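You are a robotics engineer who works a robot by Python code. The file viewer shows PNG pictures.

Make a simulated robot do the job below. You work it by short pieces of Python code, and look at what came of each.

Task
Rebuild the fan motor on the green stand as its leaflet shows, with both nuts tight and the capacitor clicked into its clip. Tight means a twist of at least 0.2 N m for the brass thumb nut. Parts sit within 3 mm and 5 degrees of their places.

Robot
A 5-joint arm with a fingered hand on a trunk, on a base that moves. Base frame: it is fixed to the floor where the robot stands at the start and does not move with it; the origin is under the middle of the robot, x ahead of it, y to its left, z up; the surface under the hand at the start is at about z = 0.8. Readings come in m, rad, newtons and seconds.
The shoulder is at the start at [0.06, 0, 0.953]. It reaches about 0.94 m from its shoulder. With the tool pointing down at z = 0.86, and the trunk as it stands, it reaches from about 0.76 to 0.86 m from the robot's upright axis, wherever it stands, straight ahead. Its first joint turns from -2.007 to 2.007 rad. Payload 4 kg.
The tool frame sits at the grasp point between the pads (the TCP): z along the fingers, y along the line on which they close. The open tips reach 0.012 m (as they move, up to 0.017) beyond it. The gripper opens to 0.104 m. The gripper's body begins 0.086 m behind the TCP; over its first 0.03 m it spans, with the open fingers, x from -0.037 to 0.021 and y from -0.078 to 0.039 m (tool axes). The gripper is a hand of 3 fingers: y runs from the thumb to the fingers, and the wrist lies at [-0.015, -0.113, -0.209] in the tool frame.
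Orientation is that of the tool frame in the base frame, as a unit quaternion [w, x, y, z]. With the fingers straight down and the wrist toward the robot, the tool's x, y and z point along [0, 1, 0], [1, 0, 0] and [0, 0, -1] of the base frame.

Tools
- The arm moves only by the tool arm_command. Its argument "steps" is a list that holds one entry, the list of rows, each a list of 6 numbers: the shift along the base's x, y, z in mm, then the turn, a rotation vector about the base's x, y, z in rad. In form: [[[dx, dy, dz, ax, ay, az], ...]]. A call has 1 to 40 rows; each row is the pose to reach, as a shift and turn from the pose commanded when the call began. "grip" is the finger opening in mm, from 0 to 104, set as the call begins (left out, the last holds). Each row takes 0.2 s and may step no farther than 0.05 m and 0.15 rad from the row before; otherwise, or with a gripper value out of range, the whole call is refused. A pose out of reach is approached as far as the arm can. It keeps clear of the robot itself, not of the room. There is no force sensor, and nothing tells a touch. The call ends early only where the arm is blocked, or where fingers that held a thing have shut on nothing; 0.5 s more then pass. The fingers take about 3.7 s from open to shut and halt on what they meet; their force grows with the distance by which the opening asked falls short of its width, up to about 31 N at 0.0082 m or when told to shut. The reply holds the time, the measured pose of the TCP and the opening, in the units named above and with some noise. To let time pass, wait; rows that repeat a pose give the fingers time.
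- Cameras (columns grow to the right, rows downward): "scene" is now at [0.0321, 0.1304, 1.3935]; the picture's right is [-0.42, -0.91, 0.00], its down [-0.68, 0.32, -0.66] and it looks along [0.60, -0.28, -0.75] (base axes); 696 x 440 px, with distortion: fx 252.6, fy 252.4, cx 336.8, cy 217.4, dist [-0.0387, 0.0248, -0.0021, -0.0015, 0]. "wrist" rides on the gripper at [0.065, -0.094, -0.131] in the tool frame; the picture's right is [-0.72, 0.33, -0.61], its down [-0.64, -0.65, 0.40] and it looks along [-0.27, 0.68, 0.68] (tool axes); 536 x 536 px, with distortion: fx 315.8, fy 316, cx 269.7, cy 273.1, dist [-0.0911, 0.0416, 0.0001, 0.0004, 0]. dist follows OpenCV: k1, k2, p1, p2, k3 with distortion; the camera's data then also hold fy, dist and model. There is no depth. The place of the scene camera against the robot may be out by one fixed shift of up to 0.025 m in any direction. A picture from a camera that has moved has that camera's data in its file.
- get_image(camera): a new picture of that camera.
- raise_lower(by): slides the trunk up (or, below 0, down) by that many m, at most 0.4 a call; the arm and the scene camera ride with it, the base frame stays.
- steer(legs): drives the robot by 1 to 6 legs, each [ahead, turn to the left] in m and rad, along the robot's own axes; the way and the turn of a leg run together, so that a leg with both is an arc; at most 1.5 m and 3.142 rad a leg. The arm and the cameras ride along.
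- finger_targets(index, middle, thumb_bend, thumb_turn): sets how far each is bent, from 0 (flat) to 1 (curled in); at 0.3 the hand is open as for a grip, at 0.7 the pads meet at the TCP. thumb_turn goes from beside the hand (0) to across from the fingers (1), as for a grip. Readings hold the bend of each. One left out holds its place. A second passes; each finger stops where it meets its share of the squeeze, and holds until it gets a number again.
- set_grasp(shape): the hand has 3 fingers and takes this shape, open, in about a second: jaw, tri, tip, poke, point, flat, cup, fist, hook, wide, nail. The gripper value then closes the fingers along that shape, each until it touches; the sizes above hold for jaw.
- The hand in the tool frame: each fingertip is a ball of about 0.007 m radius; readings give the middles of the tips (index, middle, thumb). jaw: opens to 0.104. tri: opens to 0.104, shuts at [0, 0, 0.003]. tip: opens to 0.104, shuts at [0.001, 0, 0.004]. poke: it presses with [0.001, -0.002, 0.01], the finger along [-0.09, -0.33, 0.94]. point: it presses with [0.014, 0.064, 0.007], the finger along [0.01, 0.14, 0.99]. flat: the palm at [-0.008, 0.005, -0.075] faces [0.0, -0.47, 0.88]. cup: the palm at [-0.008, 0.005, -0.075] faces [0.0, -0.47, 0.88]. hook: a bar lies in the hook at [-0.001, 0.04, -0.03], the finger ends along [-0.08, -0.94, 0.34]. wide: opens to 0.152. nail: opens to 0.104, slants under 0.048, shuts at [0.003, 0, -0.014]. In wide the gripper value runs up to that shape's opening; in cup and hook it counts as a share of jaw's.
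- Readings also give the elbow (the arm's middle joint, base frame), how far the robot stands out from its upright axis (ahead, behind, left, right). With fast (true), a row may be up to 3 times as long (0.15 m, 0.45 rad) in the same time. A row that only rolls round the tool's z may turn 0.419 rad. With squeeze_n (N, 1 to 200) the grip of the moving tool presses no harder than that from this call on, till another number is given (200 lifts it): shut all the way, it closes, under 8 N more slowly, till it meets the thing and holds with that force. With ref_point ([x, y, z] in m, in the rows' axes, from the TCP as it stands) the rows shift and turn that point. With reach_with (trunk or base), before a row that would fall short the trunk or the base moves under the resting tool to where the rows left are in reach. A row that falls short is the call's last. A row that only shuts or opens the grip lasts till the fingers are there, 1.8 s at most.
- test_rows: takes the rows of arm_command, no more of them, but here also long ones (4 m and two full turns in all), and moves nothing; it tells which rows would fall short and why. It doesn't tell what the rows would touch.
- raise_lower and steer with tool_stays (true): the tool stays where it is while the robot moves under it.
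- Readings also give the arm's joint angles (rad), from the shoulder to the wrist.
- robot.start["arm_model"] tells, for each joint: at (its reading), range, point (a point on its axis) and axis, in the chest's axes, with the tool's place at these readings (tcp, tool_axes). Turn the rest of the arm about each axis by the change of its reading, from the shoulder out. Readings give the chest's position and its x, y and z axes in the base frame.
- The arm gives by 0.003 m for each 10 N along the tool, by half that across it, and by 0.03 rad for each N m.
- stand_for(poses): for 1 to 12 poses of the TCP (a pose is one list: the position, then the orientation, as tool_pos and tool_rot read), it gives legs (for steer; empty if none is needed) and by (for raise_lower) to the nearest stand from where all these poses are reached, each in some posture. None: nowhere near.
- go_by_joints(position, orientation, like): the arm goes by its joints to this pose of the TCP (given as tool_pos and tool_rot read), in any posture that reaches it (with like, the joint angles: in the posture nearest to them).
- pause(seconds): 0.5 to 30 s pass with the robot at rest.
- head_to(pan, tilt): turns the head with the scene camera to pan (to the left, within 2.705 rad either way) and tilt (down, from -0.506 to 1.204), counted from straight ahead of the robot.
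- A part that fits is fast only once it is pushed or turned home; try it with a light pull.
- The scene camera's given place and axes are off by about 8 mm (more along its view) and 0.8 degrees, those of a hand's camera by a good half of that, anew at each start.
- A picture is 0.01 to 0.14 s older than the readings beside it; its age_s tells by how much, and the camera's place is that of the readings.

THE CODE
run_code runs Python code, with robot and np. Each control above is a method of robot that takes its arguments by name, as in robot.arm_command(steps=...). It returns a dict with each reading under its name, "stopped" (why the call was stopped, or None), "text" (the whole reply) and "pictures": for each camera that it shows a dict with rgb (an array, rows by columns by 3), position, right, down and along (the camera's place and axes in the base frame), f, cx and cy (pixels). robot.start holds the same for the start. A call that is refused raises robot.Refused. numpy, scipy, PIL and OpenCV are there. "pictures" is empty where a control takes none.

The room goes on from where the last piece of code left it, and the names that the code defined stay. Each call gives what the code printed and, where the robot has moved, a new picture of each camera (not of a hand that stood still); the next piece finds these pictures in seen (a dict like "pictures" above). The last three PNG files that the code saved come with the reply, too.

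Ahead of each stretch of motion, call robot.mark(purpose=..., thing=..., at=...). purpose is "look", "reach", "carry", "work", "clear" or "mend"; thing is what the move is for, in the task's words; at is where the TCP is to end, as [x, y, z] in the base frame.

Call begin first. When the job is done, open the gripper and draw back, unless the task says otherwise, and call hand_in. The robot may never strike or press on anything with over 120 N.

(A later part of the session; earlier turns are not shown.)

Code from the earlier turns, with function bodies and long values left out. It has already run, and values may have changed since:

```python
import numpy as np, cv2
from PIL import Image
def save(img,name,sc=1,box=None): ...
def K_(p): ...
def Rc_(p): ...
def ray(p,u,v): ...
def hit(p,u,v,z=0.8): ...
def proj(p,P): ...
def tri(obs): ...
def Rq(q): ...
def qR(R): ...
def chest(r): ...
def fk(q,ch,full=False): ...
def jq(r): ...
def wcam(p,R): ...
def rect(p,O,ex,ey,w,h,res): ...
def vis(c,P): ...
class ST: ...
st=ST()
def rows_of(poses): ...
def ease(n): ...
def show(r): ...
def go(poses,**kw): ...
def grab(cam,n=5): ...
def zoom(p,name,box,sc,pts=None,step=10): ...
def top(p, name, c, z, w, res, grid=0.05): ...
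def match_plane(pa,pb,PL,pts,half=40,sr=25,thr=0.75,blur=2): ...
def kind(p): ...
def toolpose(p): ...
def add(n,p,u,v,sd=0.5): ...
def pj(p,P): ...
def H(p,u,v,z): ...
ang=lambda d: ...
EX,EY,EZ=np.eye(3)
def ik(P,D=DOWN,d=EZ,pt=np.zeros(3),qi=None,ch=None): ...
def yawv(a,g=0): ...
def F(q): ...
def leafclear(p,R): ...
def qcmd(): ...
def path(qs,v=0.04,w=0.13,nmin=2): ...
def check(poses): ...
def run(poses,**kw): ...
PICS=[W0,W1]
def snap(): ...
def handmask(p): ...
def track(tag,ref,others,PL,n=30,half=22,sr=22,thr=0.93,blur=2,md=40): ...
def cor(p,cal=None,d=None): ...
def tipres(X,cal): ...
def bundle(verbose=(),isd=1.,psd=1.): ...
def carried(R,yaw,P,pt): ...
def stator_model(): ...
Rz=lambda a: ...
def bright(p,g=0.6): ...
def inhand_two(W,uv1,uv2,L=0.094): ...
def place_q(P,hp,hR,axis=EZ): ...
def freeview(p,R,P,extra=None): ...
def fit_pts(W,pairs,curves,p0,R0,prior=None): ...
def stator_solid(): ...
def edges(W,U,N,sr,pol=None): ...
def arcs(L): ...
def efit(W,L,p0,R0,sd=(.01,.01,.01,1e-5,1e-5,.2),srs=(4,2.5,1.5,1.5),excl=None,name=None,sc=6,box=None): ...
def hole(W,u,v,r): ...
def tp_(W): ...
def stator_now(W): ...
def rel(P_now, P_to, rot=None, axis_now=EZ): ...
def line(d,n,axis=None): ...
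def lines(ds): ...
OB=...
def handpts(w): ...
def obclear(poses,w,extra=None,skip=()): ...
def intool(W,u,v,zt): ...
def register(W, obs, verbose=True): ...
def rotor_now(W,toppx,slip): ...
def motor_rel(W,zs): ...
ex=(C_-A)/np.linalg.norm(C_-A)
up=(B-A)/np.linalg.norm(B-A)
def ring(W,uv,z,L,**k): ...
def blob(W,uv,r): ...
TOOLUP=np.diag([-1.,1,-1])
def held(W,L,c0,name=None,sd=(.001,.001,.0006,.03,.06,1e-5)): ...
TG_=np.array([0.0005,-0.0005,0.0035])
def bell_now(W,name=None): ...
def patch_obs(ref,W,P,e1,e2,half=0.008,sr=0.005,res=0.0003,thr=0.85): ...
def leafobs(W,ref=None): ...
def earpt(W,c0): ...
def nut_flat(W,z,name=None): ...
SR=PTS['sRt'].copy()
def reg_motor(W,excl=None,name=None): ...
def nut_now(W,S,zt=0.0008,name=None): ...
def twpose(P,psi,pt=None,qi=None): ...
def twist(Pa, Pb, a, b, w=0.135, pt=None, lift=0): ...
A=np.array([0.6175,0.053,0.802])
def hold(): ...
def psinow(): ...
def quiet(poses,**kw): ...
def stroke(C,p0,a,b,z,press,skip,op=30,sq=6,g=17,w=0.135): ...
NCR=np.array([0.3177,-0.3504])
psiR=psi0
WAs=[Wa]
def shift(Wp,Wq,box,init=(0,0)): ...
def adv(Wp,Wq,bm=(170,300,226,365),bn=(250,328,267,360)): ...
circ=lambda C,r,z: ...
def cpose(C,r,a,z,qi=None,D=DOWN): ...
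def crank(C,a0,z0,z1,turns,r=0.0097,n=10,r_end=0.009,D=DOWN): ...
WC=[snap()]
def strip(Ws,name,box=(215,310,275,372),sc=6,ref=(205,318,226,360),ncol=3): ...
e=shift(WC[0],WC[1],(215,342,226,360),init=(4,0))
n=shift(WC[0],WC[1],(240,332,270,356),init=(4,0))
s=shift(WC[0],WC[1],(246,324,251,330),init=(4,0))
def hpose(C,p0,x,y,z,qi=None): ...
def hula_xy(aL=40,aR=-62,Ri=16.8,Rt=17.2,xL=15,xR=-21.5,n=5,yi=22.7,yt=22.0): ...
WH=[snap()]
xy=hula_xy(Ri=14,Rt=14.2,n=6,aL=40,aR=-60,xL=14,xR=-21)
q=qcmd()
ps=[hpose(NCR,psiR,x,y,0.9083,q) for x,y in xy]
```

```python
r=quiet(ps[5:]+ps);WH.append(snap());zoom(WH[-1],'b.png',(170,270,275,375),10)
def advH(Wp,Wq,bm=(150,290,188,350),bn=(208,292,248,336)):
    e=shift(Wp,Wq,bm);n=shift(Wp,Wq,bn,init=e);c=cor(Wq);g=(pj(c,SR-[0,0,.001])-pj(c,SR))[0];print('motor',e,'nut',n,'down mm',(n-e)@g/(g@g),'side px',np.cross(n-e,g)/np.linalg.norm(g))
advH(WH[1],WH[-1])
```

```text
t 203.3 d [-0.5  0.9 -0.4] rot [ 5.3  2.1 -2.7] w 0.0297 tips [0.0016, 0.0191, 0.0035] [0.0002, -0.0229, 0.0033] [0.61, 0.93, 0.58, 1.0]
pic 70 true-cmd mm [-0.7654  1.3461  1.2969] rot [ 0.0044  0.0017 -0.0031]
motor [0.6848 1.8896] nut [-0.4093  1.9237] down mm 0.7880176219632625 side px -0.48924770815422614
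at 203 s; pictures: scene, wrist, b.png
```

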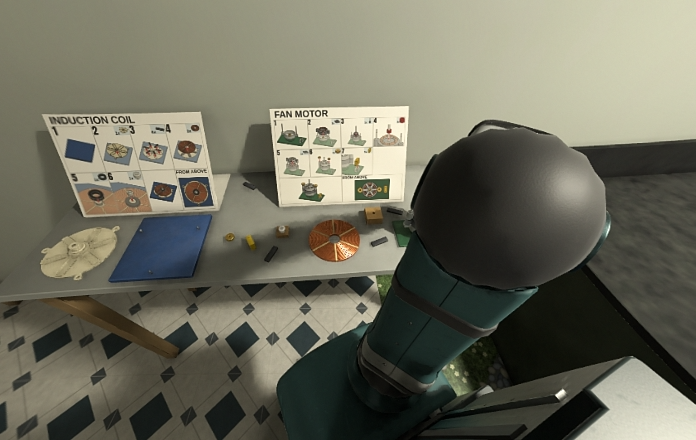

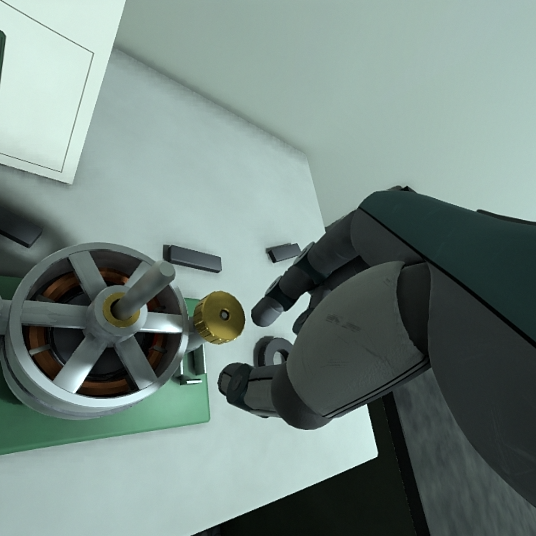

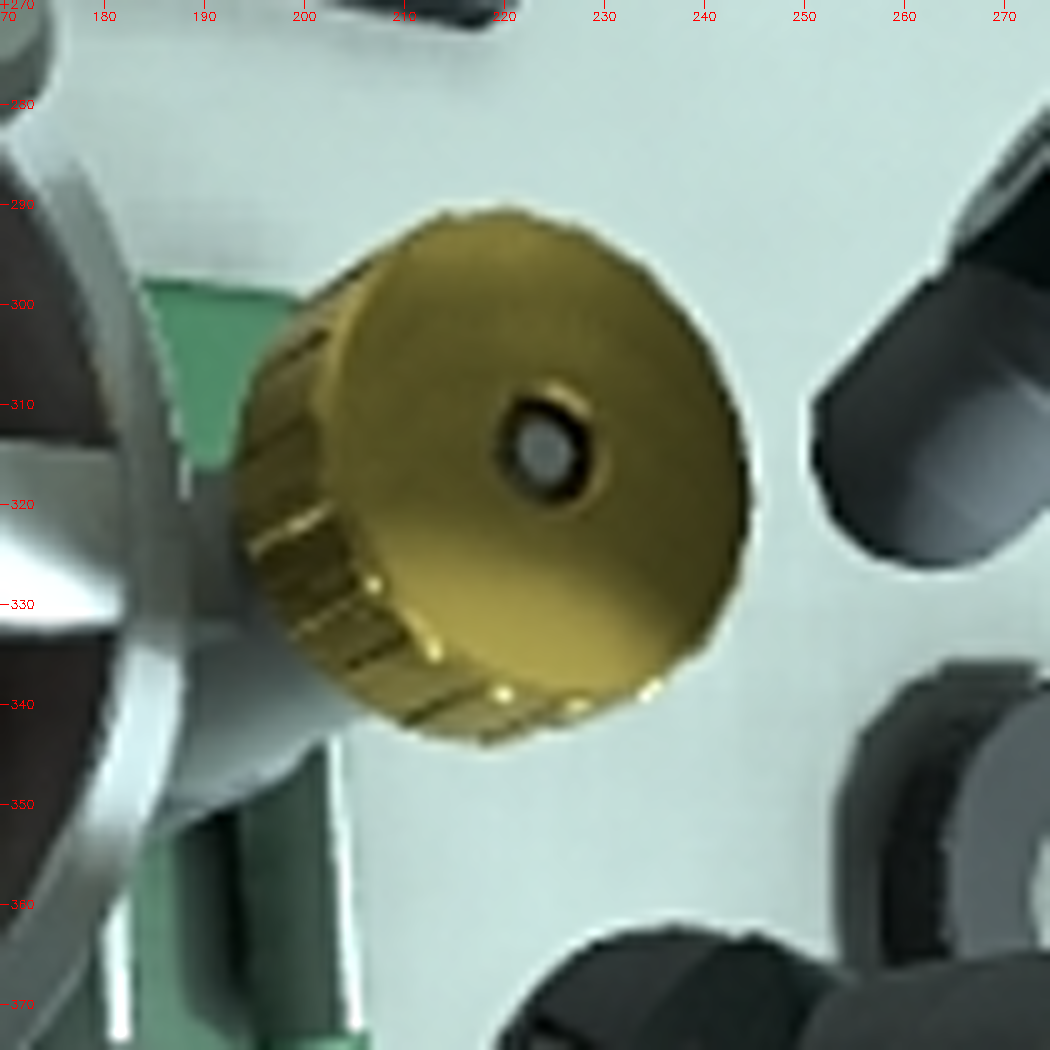

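```python
def hula_xy(aL=48,aR=-56,Rx=16.8,Ri=14,Rt=14.2,xL=16,xR=-21,n=6,yi=22.7,yt=22.0):
    o=[];rad=np.radians
    o.append((xR+1,yt-Rt*np.cos(rad(aR))-4))
    for a in np.linspace(aR,aL,n+1): o.append((Rx*np.sin(rad(a)),yt-Rt*np.cos(rad(a))))
    o.append((xL,0))
    for a in np.linspace(aL,aR,n+1): o.append((Rx*np.sin(rad(a)),Ri*np.cos(rad(a))-yi))
    o.append((xR+1,Ri*np.cos(rad(aR))-yi+4));o.append((xR,0))
    return o
def hula(C,p0,xy,z0,z1,skip,reps=2):
    q=qcmd();N=len(xy)*reps;ps=[hpose(C,p0,x,y,z0+(z1-z0)*(k+1)/N,q) for k,(x,y) in enumerate(xy*reps)]
    assert obclear(ps,30,skip=skip)>0.001
    robot.mark(purpose='work',thing='brass thumb nut',at=list(map(float,ps[-1][0])));quiet(ps);return grab('wrist',3)
xy=hula_xy();SKR=('sR','eR','nR')
for z0,z1 in((0.9083,0.9078),(0.9078,0.9073)):
    WH.append(hula(NCR,psiR,xy,z0,z1,SKR));advH(WH[1],WH[-1])
zoom(WH[-1],'b.png',(170,270,275,375),10)
```

```text
obstacle clearance (0.0034, 'motor', 30)
t 211.0 d [-0.6  1.2 -0.3] rot [ 3.4  1.5 -2.7] w 0.031 tips [0.0, 0.0212, 0.0046] [0.0002, -0.0229, 0.0033] [0.59, 0.93, 0.58, 1.0]
motor [1.4736 1.3754] nut [-0.1649  1.5545] down mm 1.2210358526084564 side px -0.629585631997839
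obstacle clearance (0.0029, 'motor', 30)
t 218.5 d [ 0.2  0.1 -0.4] rot [0.9 2.9 1.8] w 0.029 tips [0.0, 0.0212, 0.0046] [0.0001, -0.0225, 0.0035] [0.59, 0.93, 0.58, 1.0]
motor [2.497  0.6178] nut [1.0631 1.2375] down mm 1.231453868163296 side px -0.13096593942588503
at 218 s; pictures: scene, wrist, b.png
```

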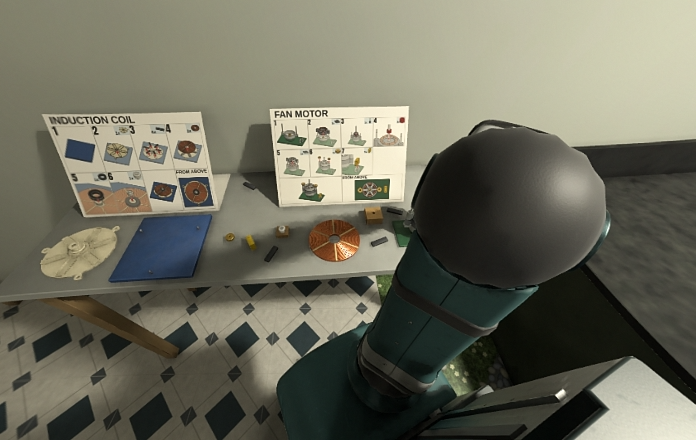

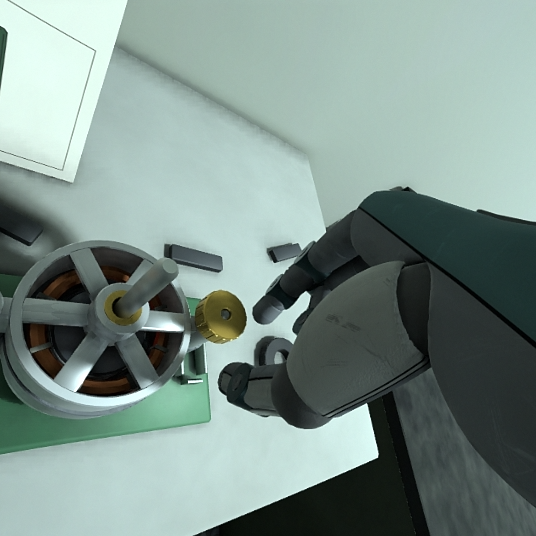

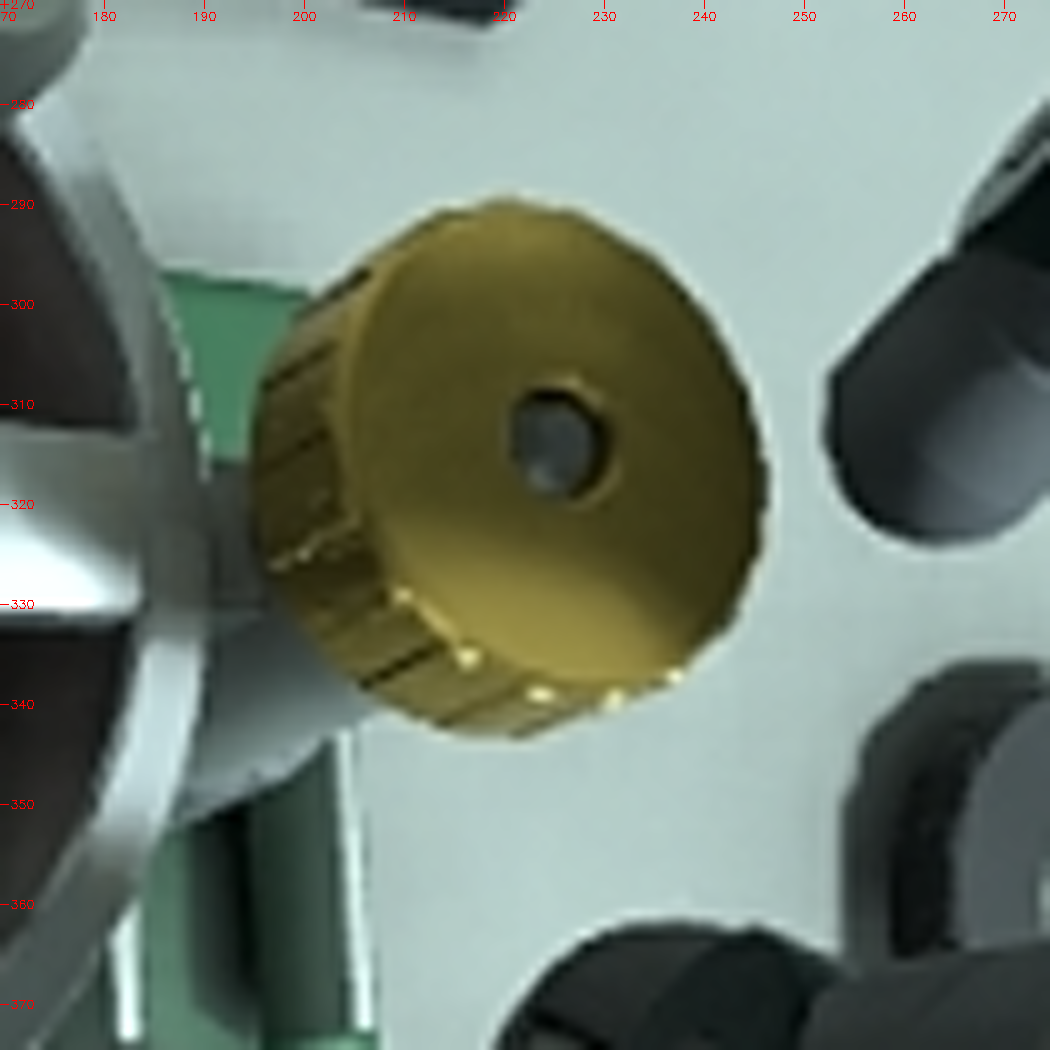

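```python
Ws=[WH[0],WH[1],WH[3],WH[4],WH[5]]
strip(Ws,'a.png',box=(183,286,248,350),sc=6,ref=(208,294,248,338))
strip(Ws,'b.png',box=(211,303,236,328),sc=14,ref=(208,294,248,338))
NF2=[([0,0,0],0.0121,-60,110,0),([0,0,-0.009],0.0121,235,300,0)]
for W in Ws:
    reg_motor(W);p,R=tp_(W);cc,Rr=efit(W,NF2,np.array([0.3172,-0.3502,0.9135]),R@TOOLUP,sd=(.0002,.0002,.003,1e-5,1e-5,1e-5),name='c.png');print('NUT',cc*1e3)
```

```text
fit 175 of 229 res by arc [(0.0, 0.44), (-0.02, 0.38), None, None, (0.12, 0.62), (-0.24, 0.68)]
reg [-0.0007 -0.0004 -0.0003  0.0002 -0.0004  0.0001]
fit 40 of 40 res by arc [(0.0, 0.4), (0.01, 0.12)]
NUT [ 317.3319 -349.8212  912.9801]
fit 172 of 229 res by arc [(0.01, 0.46), (0.02, 0.32), None, None, (0.01, 0.58), (-0.25, 0.54)]
reg [-0.0003  0.0005  0.0002 -0.0001  0.0002 -0.0003]
fit 40 of 40 res by arc [(0.07, 0.4), (0.06, 0.34)]
NUT [ 317.4959 -349.849   913.0246]
fit 169 of 229 res by arc [(-0.02, 0.45), (-0.02, 0.35), None, None, (0.25, 0.66), (-0.27, 0.65)]
reg [-0.0001 -0.0004  0.0006  0.0006  0.0005  0.    ]
fit 39 of 40 res by arc [(-0.01, 0.39), (0.25, 0.28)]
NUT [ 317.3768 -350.0146  912.1314]
fit 171 of 229 res by arc [(-0.02, 0.45), (-0.0, 0.33), None, None, (0.25, 0.58), (-0.27, 0.65)]
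reg [-0.001  -0.0001 -0.0004  0.0003 -0.0003 -0.    ]
fit 39 of 40 res by arc [(0.14, 0.38), (0.01, 0.2)]
NUT [ 317.3034 -349.9879  911.7602]
fit 172 of 229 res by arc [(-0.01, 0.46), (-0.05, 0.37), None, None, (0.0, 0.65), (-0.01, 0.48)]
reg [-0.     -0.      0.0003  0.0001  0.0002 -0.0001]
fit 40 of 40 res by arc [(0.01, 0.45), (0.22, 0.21)]
NUT [ 317.3566 -349.667   911.8556]
at 218 s; pictures: a.png, b.png, c.png
```

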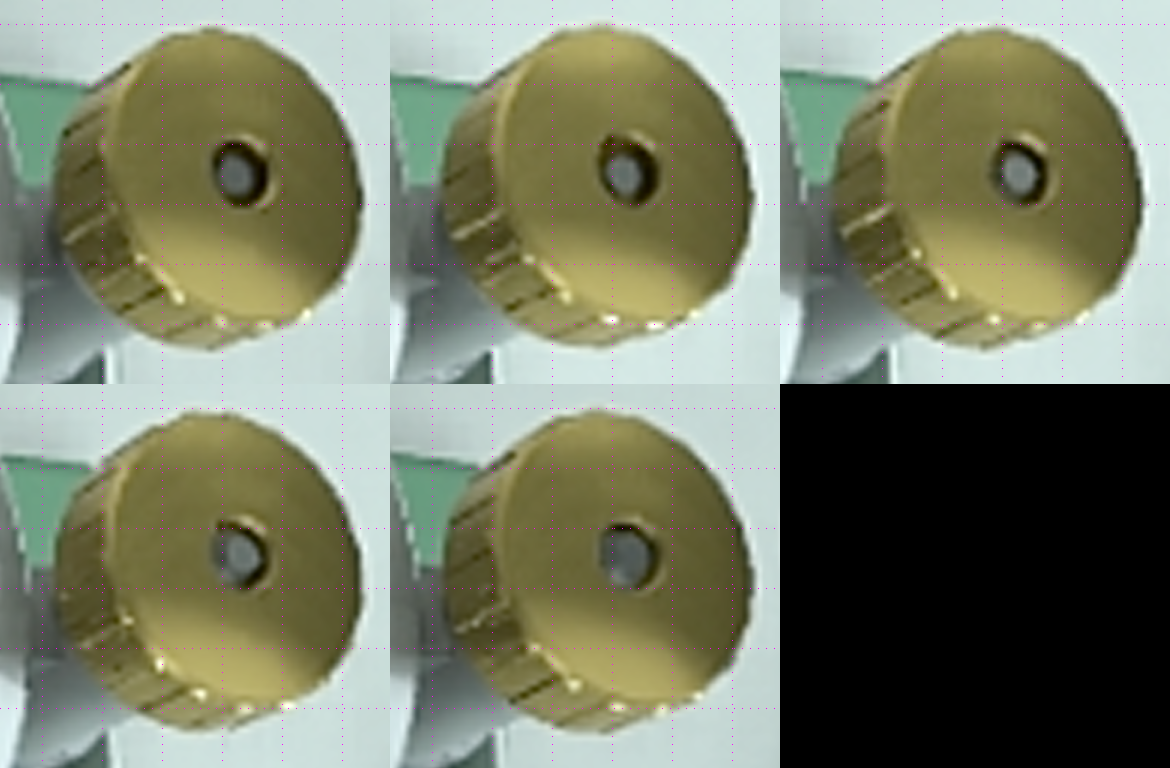

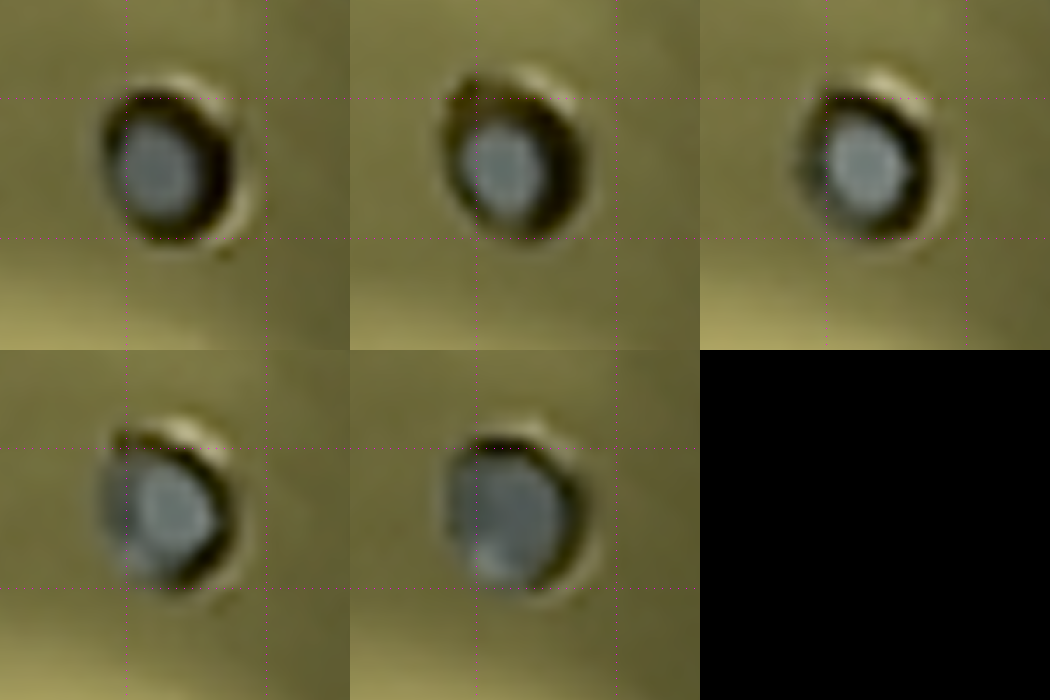

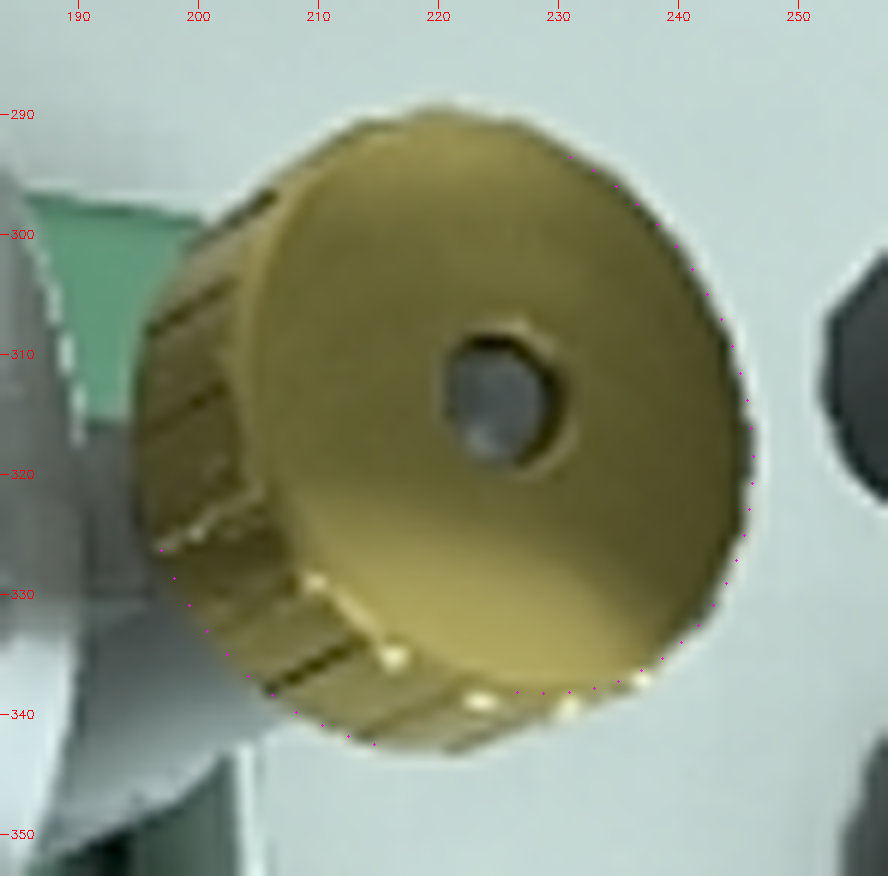

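```python
def rect(W,a0,a1,b0,b1,res=0.00025):
    aa,bb=np.meshgrid(np.arange(a0,a1,res),np.arange(b1,b0,-res));P=A+aa[...,None]*ex+bb[...,None]*up;U=pj(cor(W),P.reshape(-1,3)).reshape(*aa.shape,2).astype('f');return cv2.remap(W['rgb'],U[...,0],U[...,1],cv2.INTER_CUBIC)
for nm,(a,b) in dict(p6=(0.16,0.125),fin=(0.11,0.045),p7=(0.26,0.125)).items():
    P=A+a*ex+b*up;o=[]
    for i,W in enumerate(PICS):
        try:
            c=cor(W);u=pj(c,np.array([P,P+.001*ex,P+.001*up]))
        except Exception: continue
        if (P-c['position'])@c['along']>0.05 and (u>25).all() and (u<510).all(): o.append((round(float(abs(np.linalg.det(u[1:]-u[0])))**.5,2),i,np.round(u[0]).tolist()))
    print(nm,sorted(o)[::-1][:6])
```

```text
p6 [(1.74, 28, [123.0, 55.0]), (1.74, 27, [123.0, 55.0]), (1.74, 25, [121.0, 56.0]), (1.74, 22, [127.0, 56.0]), (1.74, 21, [127.0, 56.0]), (1.69, 24, [126.0, 63.0])]
fin [(0.89, 0, [222.0, 401.0]), (0.86, 2, [271.0, 435.0]), (0.58, 1, [207.0, 117.0])]
p7 [(1.43, 38, [91.0, 112.0]), (1.39, 28, [246.0, 157.0]), (1.39, 27, [246.0, 157.0]), (1.39, 25, [244.0, 158.0]), (1.39, 22, [250.0, 158.0]), (1.39, 21, [250.0, 158.0])]
at 218 s; pictures: none, as the robot has not moved
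```

```python
Image.fromarray(rect(PICS[28],0.10,0.32,0.07,0.18,0.00018)).save('a.png')
Image.fromarray(rect(PICS[38],0.20,0.33,0.07,0.18,0.00013)).save('b.png')
Image.fromarray(rect(PICS[0],0.03,0.23,0.0,0.17,0.0002)).save('c.png')
```

```text
at 218 s; pictures: a.png, b.png, c.png
```

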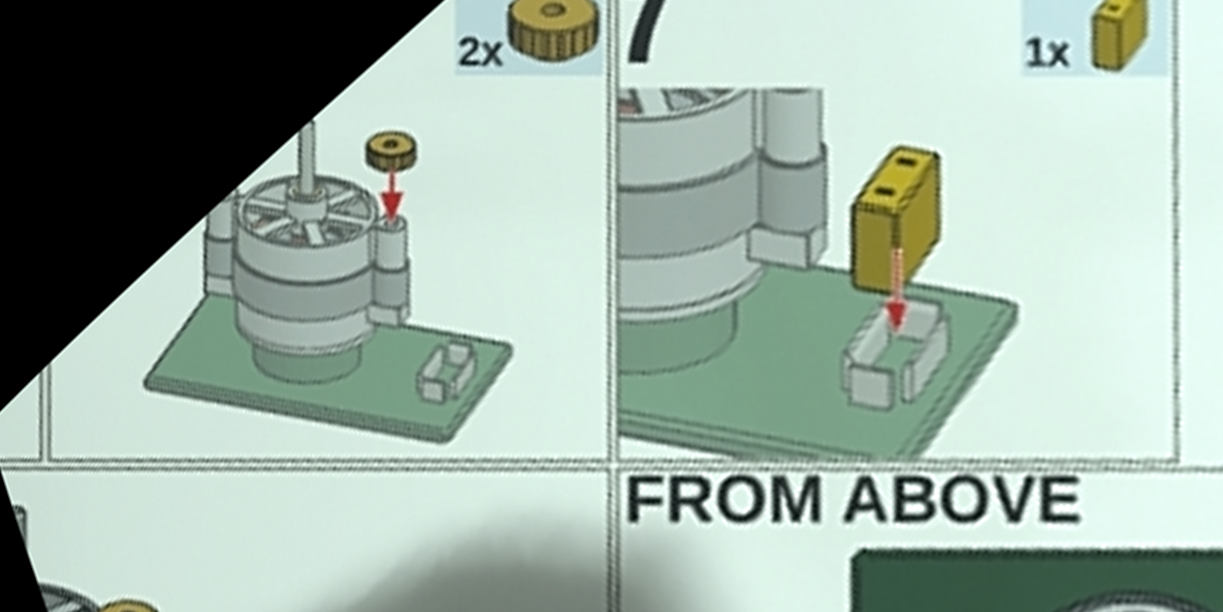

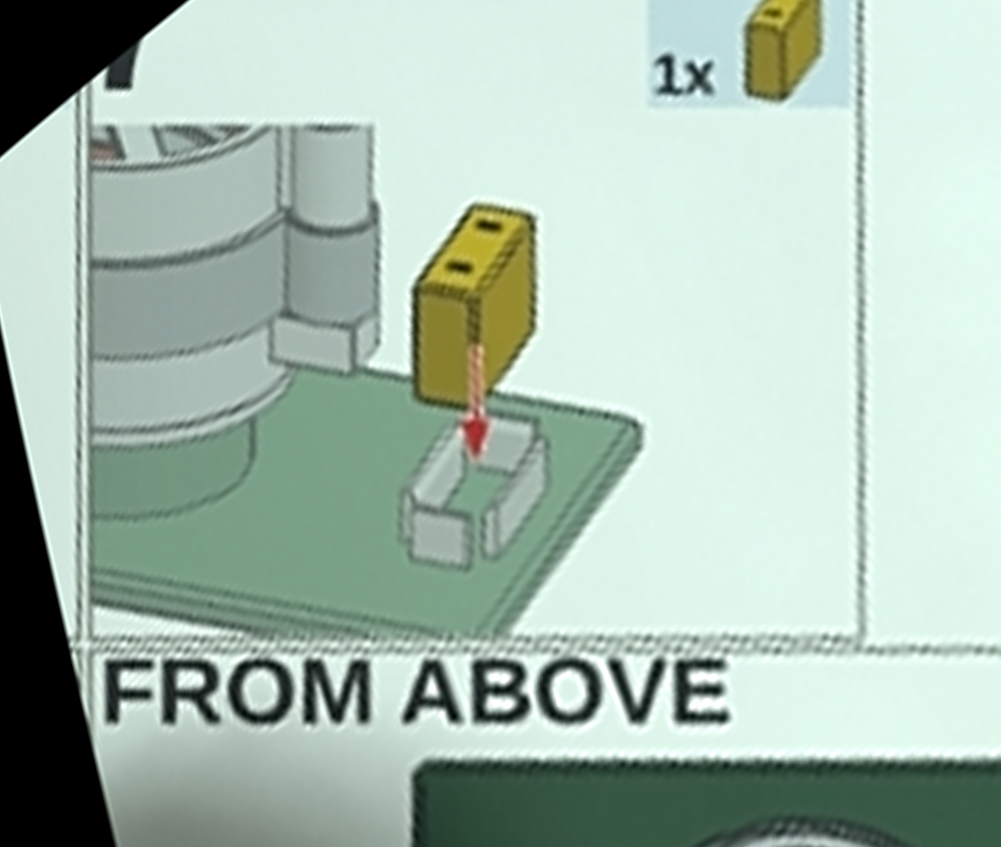

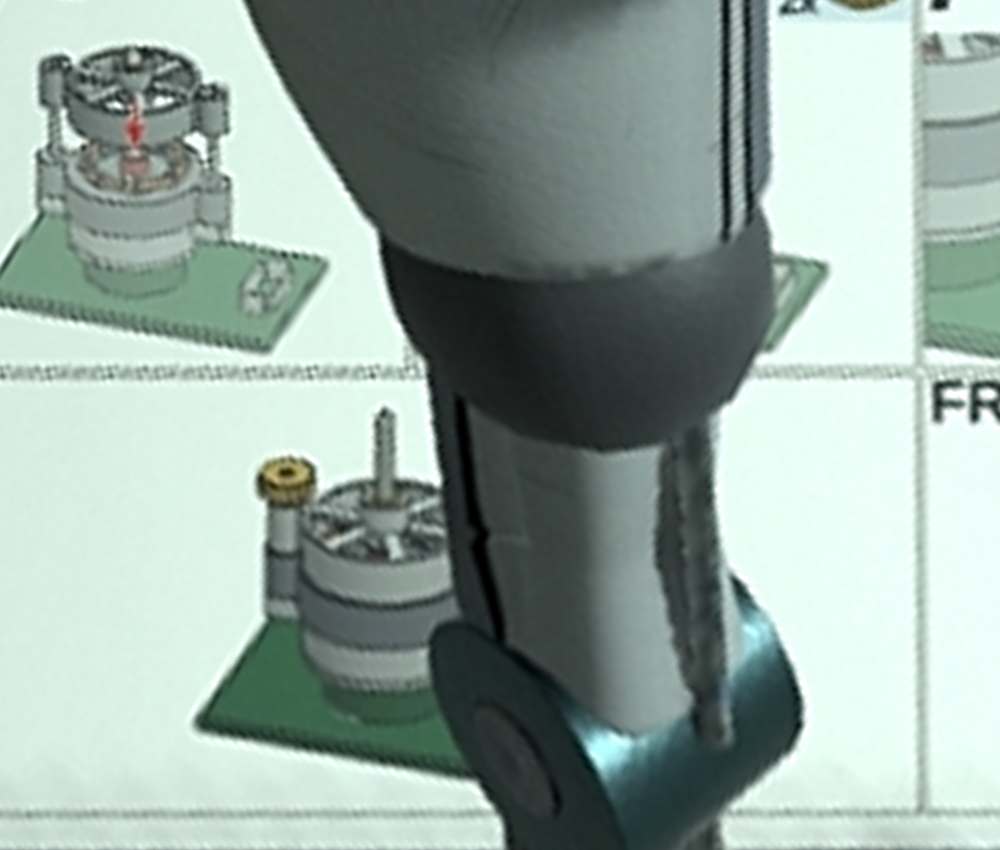

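```python
for nm,(a,b) in dict(nl=(0.087,0.074),nr=(0.123,0.068)).items():
    P=A+a*ex+b*up;o=[]
    for i,W in enumerate(PICS):
        c=cor(W);u=pj(c,np.array([P,P+.001*ex,P+.001*up]))
        if (P-c['position'])@c['along']>0.05 and (u>5).all() and (u<530).all(): o.append((round(float(abs(np.linalg.det(u[1:]-u[0])))**.5,2),i,np.round(u[0]).tolist()))
    o=sorted(o)[::-1][:6];print(nm,o)
    ims=[rect(PICS[i],a-0.02,a+0.02,b-0.025,b+0.015,0.0001) for _,i,_ in o]
    while len(ims)<6: ims.append(ims[0]*0)
    Image.fromarray(np.vstack([np.hstack(ims[:3]),np.hstack(ims[3:])])).save(nm+'.png')
```

```text
nl [(1.43, 35, [519.0, 522.0]), (0.93, 0, [231.0, 370.0]), (0.86, 2, [292.0, 412.0]), (0.6, 1, [224.0, 101.0])]
nr [(1.75, 28, [23.0, 91.0]), (1.75, 27, [23.0, 91.0]), (1.75, 25, [22.0, 92.0]), (1.74, 22, [27.0, 92.0]), (1.74, 21, [27.0, 92.0]), (1.69, 24, [29.0, 98.0])]
at 218 s; pictures: nl.png, nr.png
```

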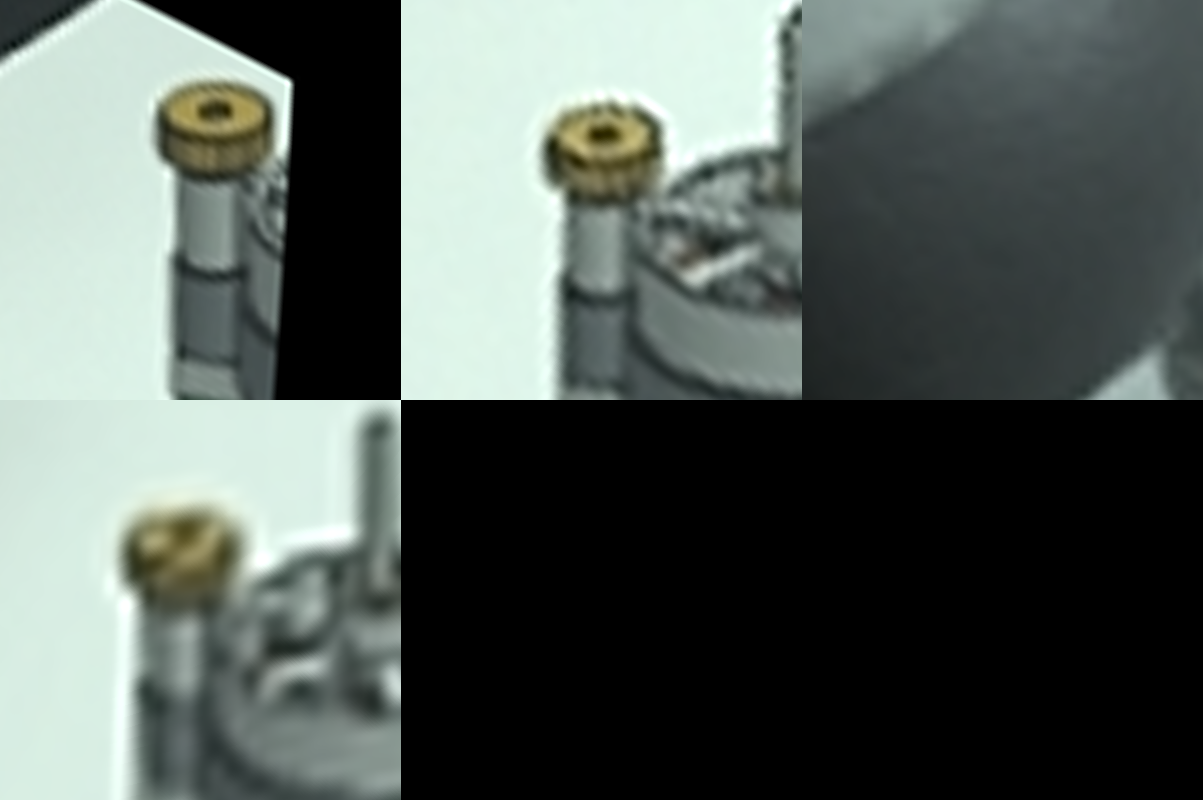

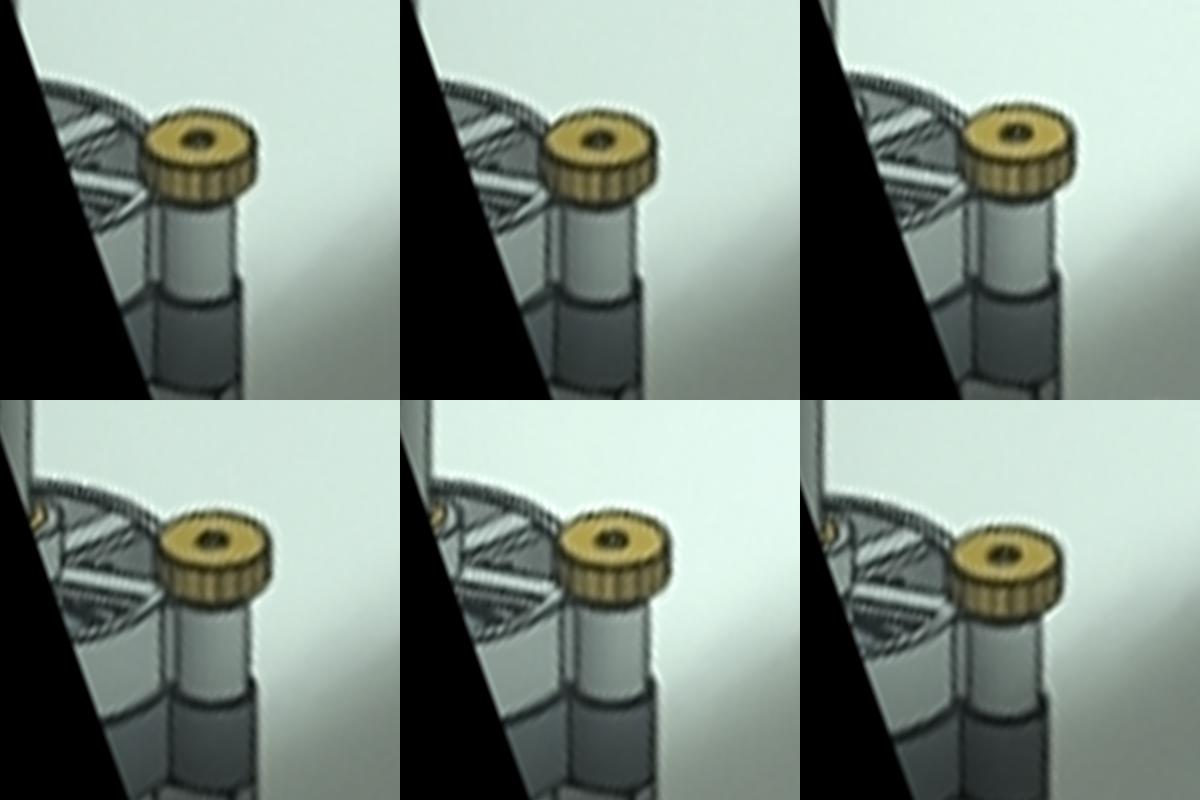

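```python
q=qcmd();ps=[]
for s in [.06,.19,.34,.49,.64,.79,.93,1]:
    ps.append(hpose(NCR,psiR+33*s,-21*max(0,1-s/0.8),0,0.9073-0.001*s,q))
assert obclear(ps,30,skip=SKR)>0.001
robot.mark(purpose='work',thing='brass thumb nut',at=list(map(float,ps[-1][0])))
quiet(ps);WT=[grab('wrist',3)]
P1=np.r_[NCR,0.9063];ps=hold()+twist(P1,P1,psiR+33,psiR-4,w=0.09)
robot.mark(purpose='work',thing='brass thumb nut',at=list(map(float,ps[-1][0])))
quiet(ps,grip=10,squeeze_n=18);WE=[grab('wrist',3)];print(st.r['joint angles'],qcmd())
zoom(WT[-1],'a.png',(200,290,305,395),10);zoom(WE[-1],'b.png',(200,290,305,395),10)
```

```text
obstacle clearance (0.0062, 'motor', 7)
t 220.4 d [-0.7  1.   1.3] rot [-1.9 -1.6 -3.9] w 0.0299 tips [0.0, 0.0212, 0.0046] [0.0001, -0.0225, 0.0035] [0.58, 0.93, 0.58, 1.0]
t 223.6 d [-0.5  0.4 -0.6] rot [-0.3 -0.3 -1.2] w 0.0195 tips [0.0008, 0.016, 0.0041] [-0.0002, -0.0167, 0.0029] [0.63, 1.0, 0.63, 1.0]
[0.979, -0.084, 0.0, 2.276, 0.0, 0.3, 0.08] [ 0.9786 -0.0775  2.2722  0.2997  0.0786]
at 224 s; pictures: scene, wrist, a.png, b.png
```

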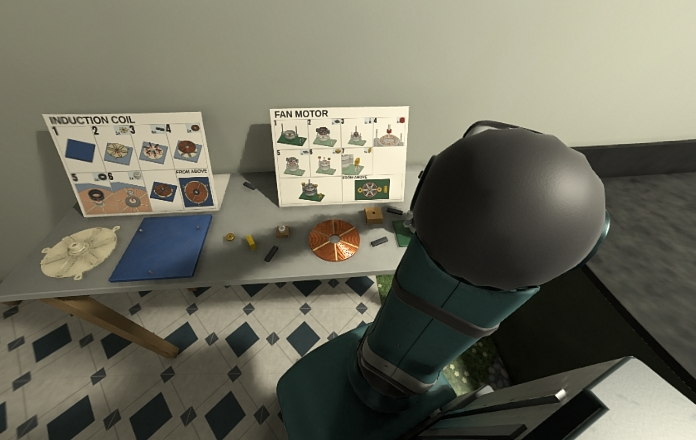

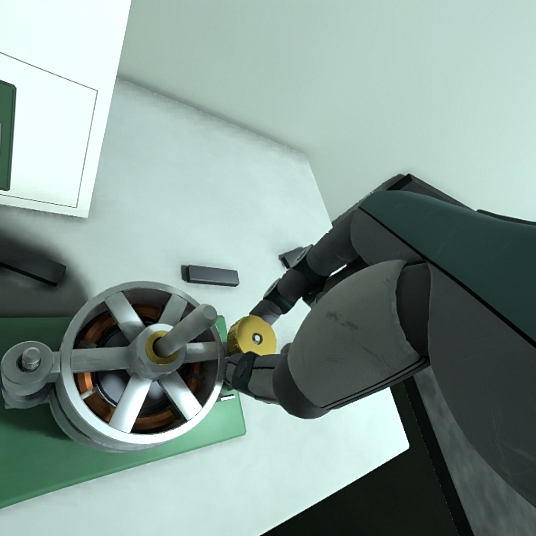

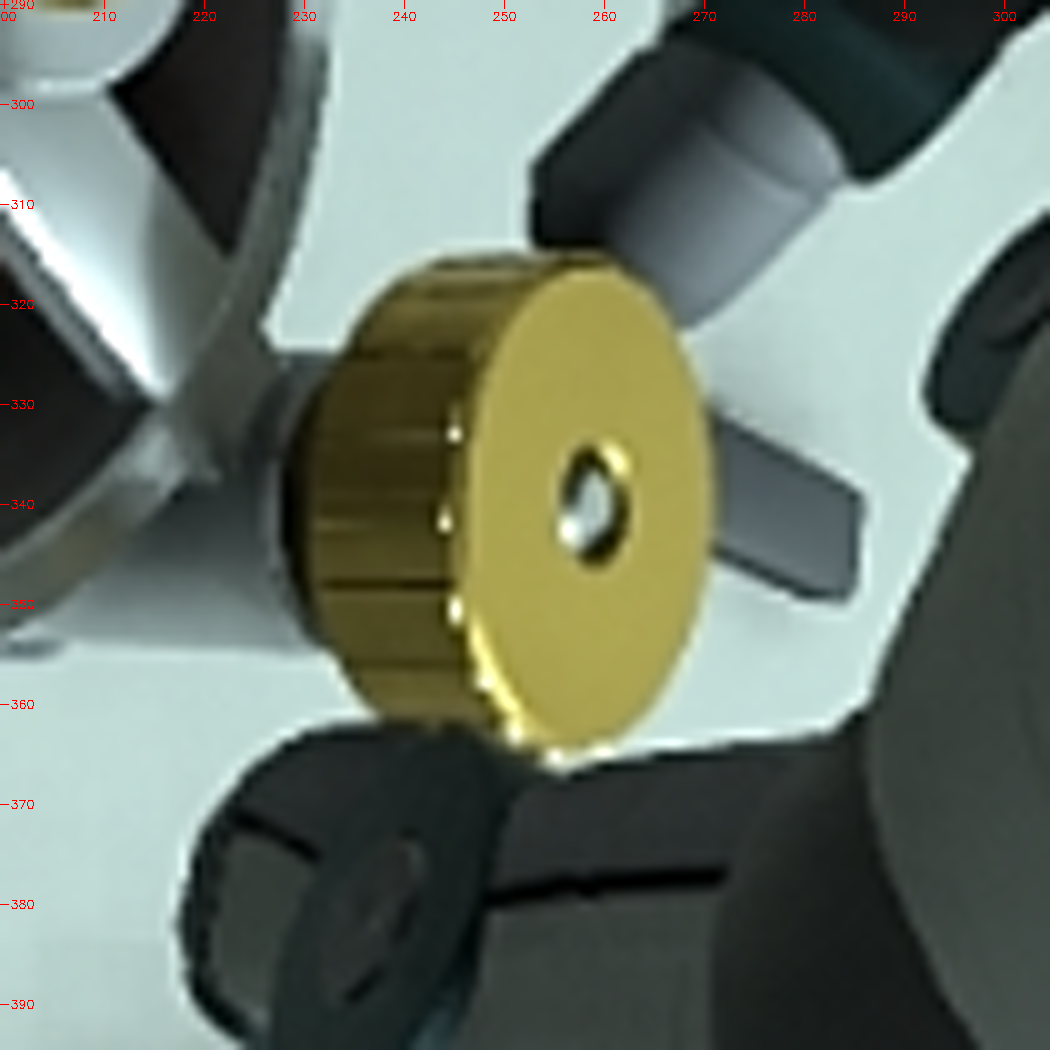

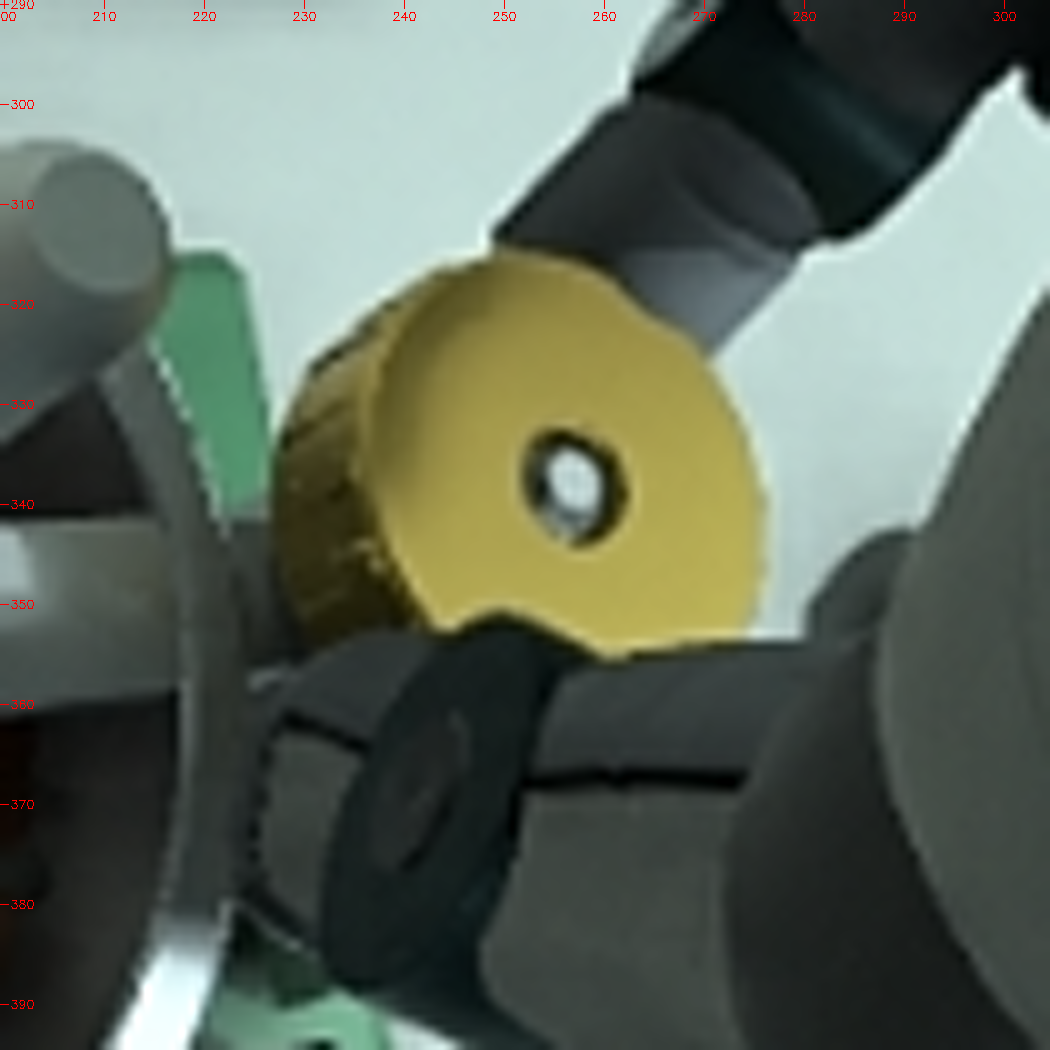

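```python
def back(C,p0,a,z,skip,op=30):
    P0=st.p+st.R@TG_;P1=np.r_[C[:2],z]
    ps=hold()+twist(P0,P1,psinow(),p0+a);assert obclear(ps,op,skip=skip)>0.001
    robot.mark(purpose='work',thing='brass thumb nut',at=list(map(float,ps[-1][0])))
    quiet(ps,grip=op);return grab('wrist',3)
def fwd(p0,b,sq=18,g=10,w=0.09,dz=0,h=True):
    P1=st.p+st.R@TG_;ps=(hold() if h else [])+twist(P1,P1+EZ*dz,psinow(),p0+b,w=w)
    robot.mark(purpose='work',thing='brass thumb nut',at=list(map(float,ps[-1][0])))
    quiet(ps,grip=g,squeeze_n=sq);print(np.round((jq(st.r)-qcmd())*1e3,1));return grab('wrist',3)
WT.append(back(NCR,psiR,33,0.9063,SKR))
strip([WAs[0],WAs[4],WT[0],WT[1]],'a.png',ncol=2,sc=9,ref=(200,318,222,360))
for W in WT:
    e=shift(WAs[0],W,(200,318,222,360),init=(4,0));n=shift(WAs[0],W,(262,325,274,355),init=(1,0));print(e,n,(n-e)/1.63)
```

```text
obstacle clearance (0.0018, 'motor', 0)
t 226.5 d [-1.   1.   0.7] rot [-0.5 -2.3  0.7] w 0.0293 tips [0.0013, 0.022, 0.0044] [-0.0004, -0.0224, 0.0023] [0.58, 0.93, 0.59, 1.0]
[4.3784 0.0928] [ 1.2005 -1.3523] [-1.9496 -0.8866]
[4.3858 1.1045] [ 1.3802 -0.558 ] [-1.8439 -1.0199]
at 226 s; pictures: scene, wrist, a.png
```

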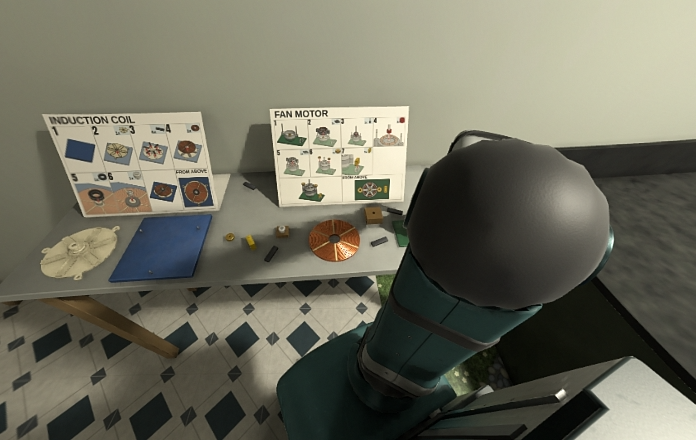

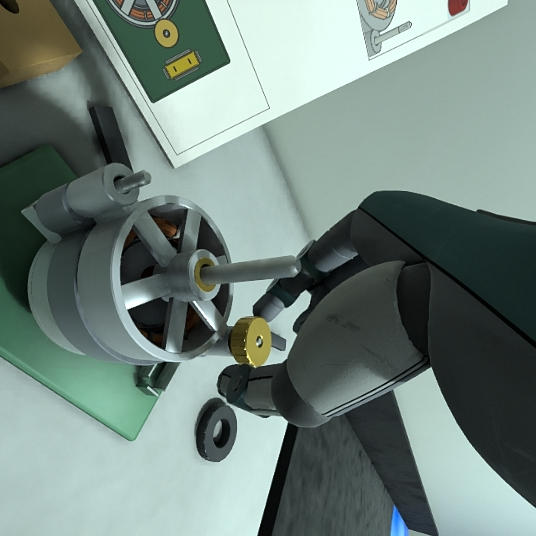

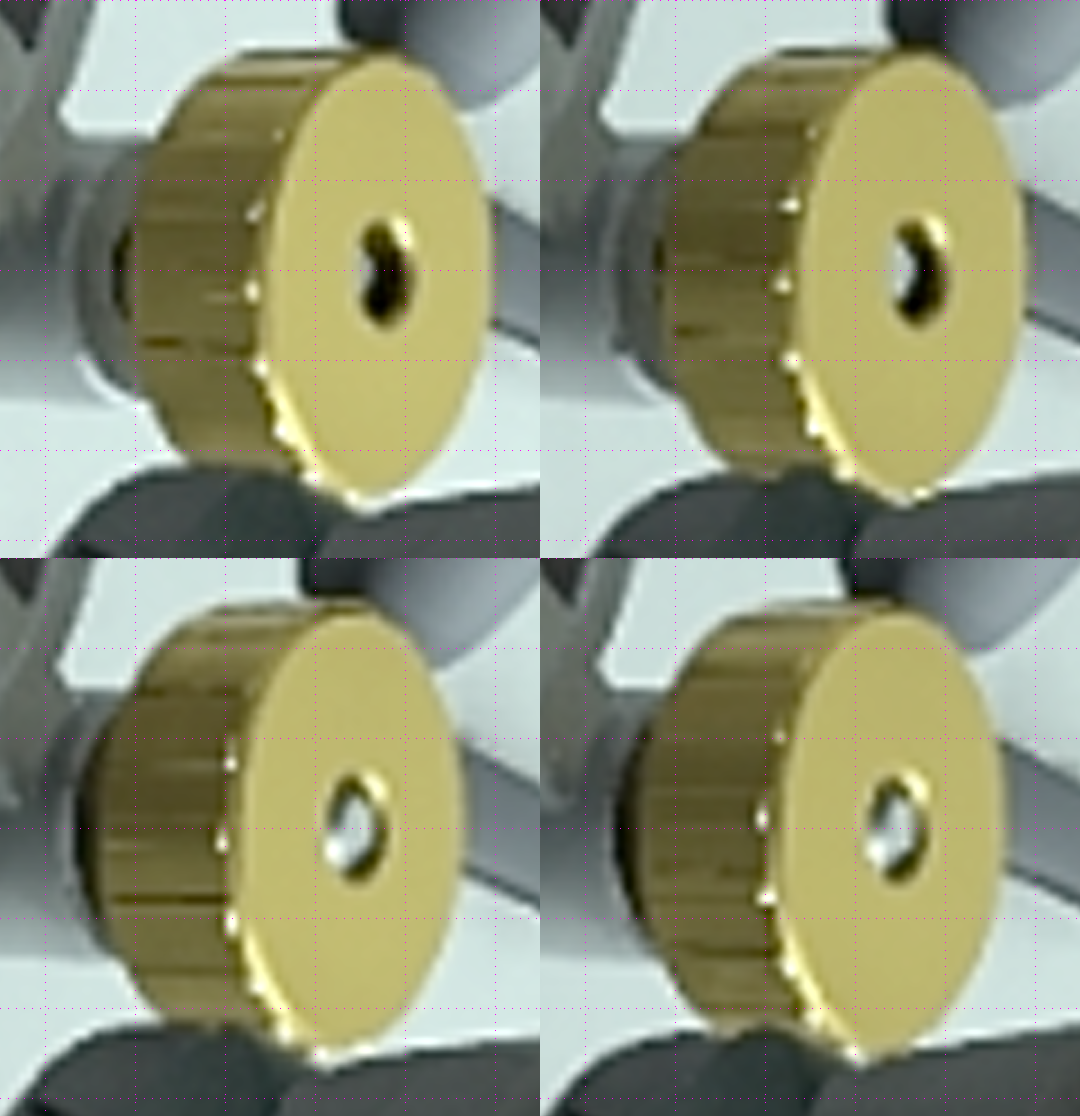

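```python
def unwrap(W,S,zt=0.9122,a0=60,a1=240):
    c=cor(W);p,R=tp_(W);az=ang(np.array(c['position'])-S)
    L=[([0,0,0],0.0029,0,360,1),([0,0,0],0.0119,az+120,az+240,0),([0,0,-0.0095],0.0119,az-50,az+30,0)]
    import io,contextlib
    with contextlib.redirect_stdout(io.StringIO()): cc,_=efit(W,L,np.r_[S[:2],zt],np.eye(3),sd=(.002,.002,1e-5,1e-5,1e-5,1e-5))
    t=np.radians(np.arange(a0,a1,1/6));prof=[(0.0095+0.0025*k/30,0) for k in range(30)]+[(0.012,-0.009*k/70) for k in range(70)]
    P=np.array([[cc+[r*np.cos(a),r*np.sin(a),z] for a in t] for r,z in prof]);U=pj(c,P.reshape(-1,3)).reshape(100,-1,2).astype('f')
    im=cv2.remap(W['rgb'],U[...,0],U[...,1],cv2.INTER_CUBIC);im=(255*(im/255.)**.65).astype(np.uint8)
    for a in range(a0,a1,10): im[:10,(a-a0)*6]=(255,0,0);cv2.putText(im,str(a),((a-a0)*6+2,10),0,0.35,(255,0,0),1)
    return im
SRn=np.array([0.3173,-0.3500,0.9122])
seq=[WT[0],WE[0],WT[1]]
seq.append(fwd(psiR,22,w=.07));seq.append(fwd(psiR,11,h=False,w=.07));seq.append(fwd(psiR,-4,h=False,w=.07))
Image.fromarray(np.vstack([unwrap(W,SRn) for W in seq])).save('a.png');zoom(seq[-1],'b.png',(200,290,305,395),10)
```

```text
t 228.5 d [-0.4  1.5  0.6] rot [ 0.2 -2.6  1.2] w 0.0176 tips [0.0003, 0.0165, 0.0046] [-0.0003, -0.0179, 0.0034] [0.63, 1.0, 0.63, 1.0]
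[ 0.3 -3.   2.1 -0.9  0.3]
t 229.8 d [0.2 0.9 0.5] rot [-0.4  2.8  1.3] w 0.0191 tips [0.0008, 0.0162, 0.0041] [-0.0002, -0.0172, 0.0031] [0.63, 1.0, 0.63, 1.0]
[ 0.8 -2.6 -0.   3.3 -1.3]
t 231.4 d [-0.3  0.2  1.6] rot [-4.4 -1.1  0.6] w 0.0174 tips [-0.0003, 0.0159, 0.0039] [0.0007, -0.0176, 0.0032] [0.62, 1.0, 0.63, 1.0]
[ 0.4 -3.8  3.  -1.4 -3.8]
at 231 s; pictures: scene, wrist, a.png, b.png
```

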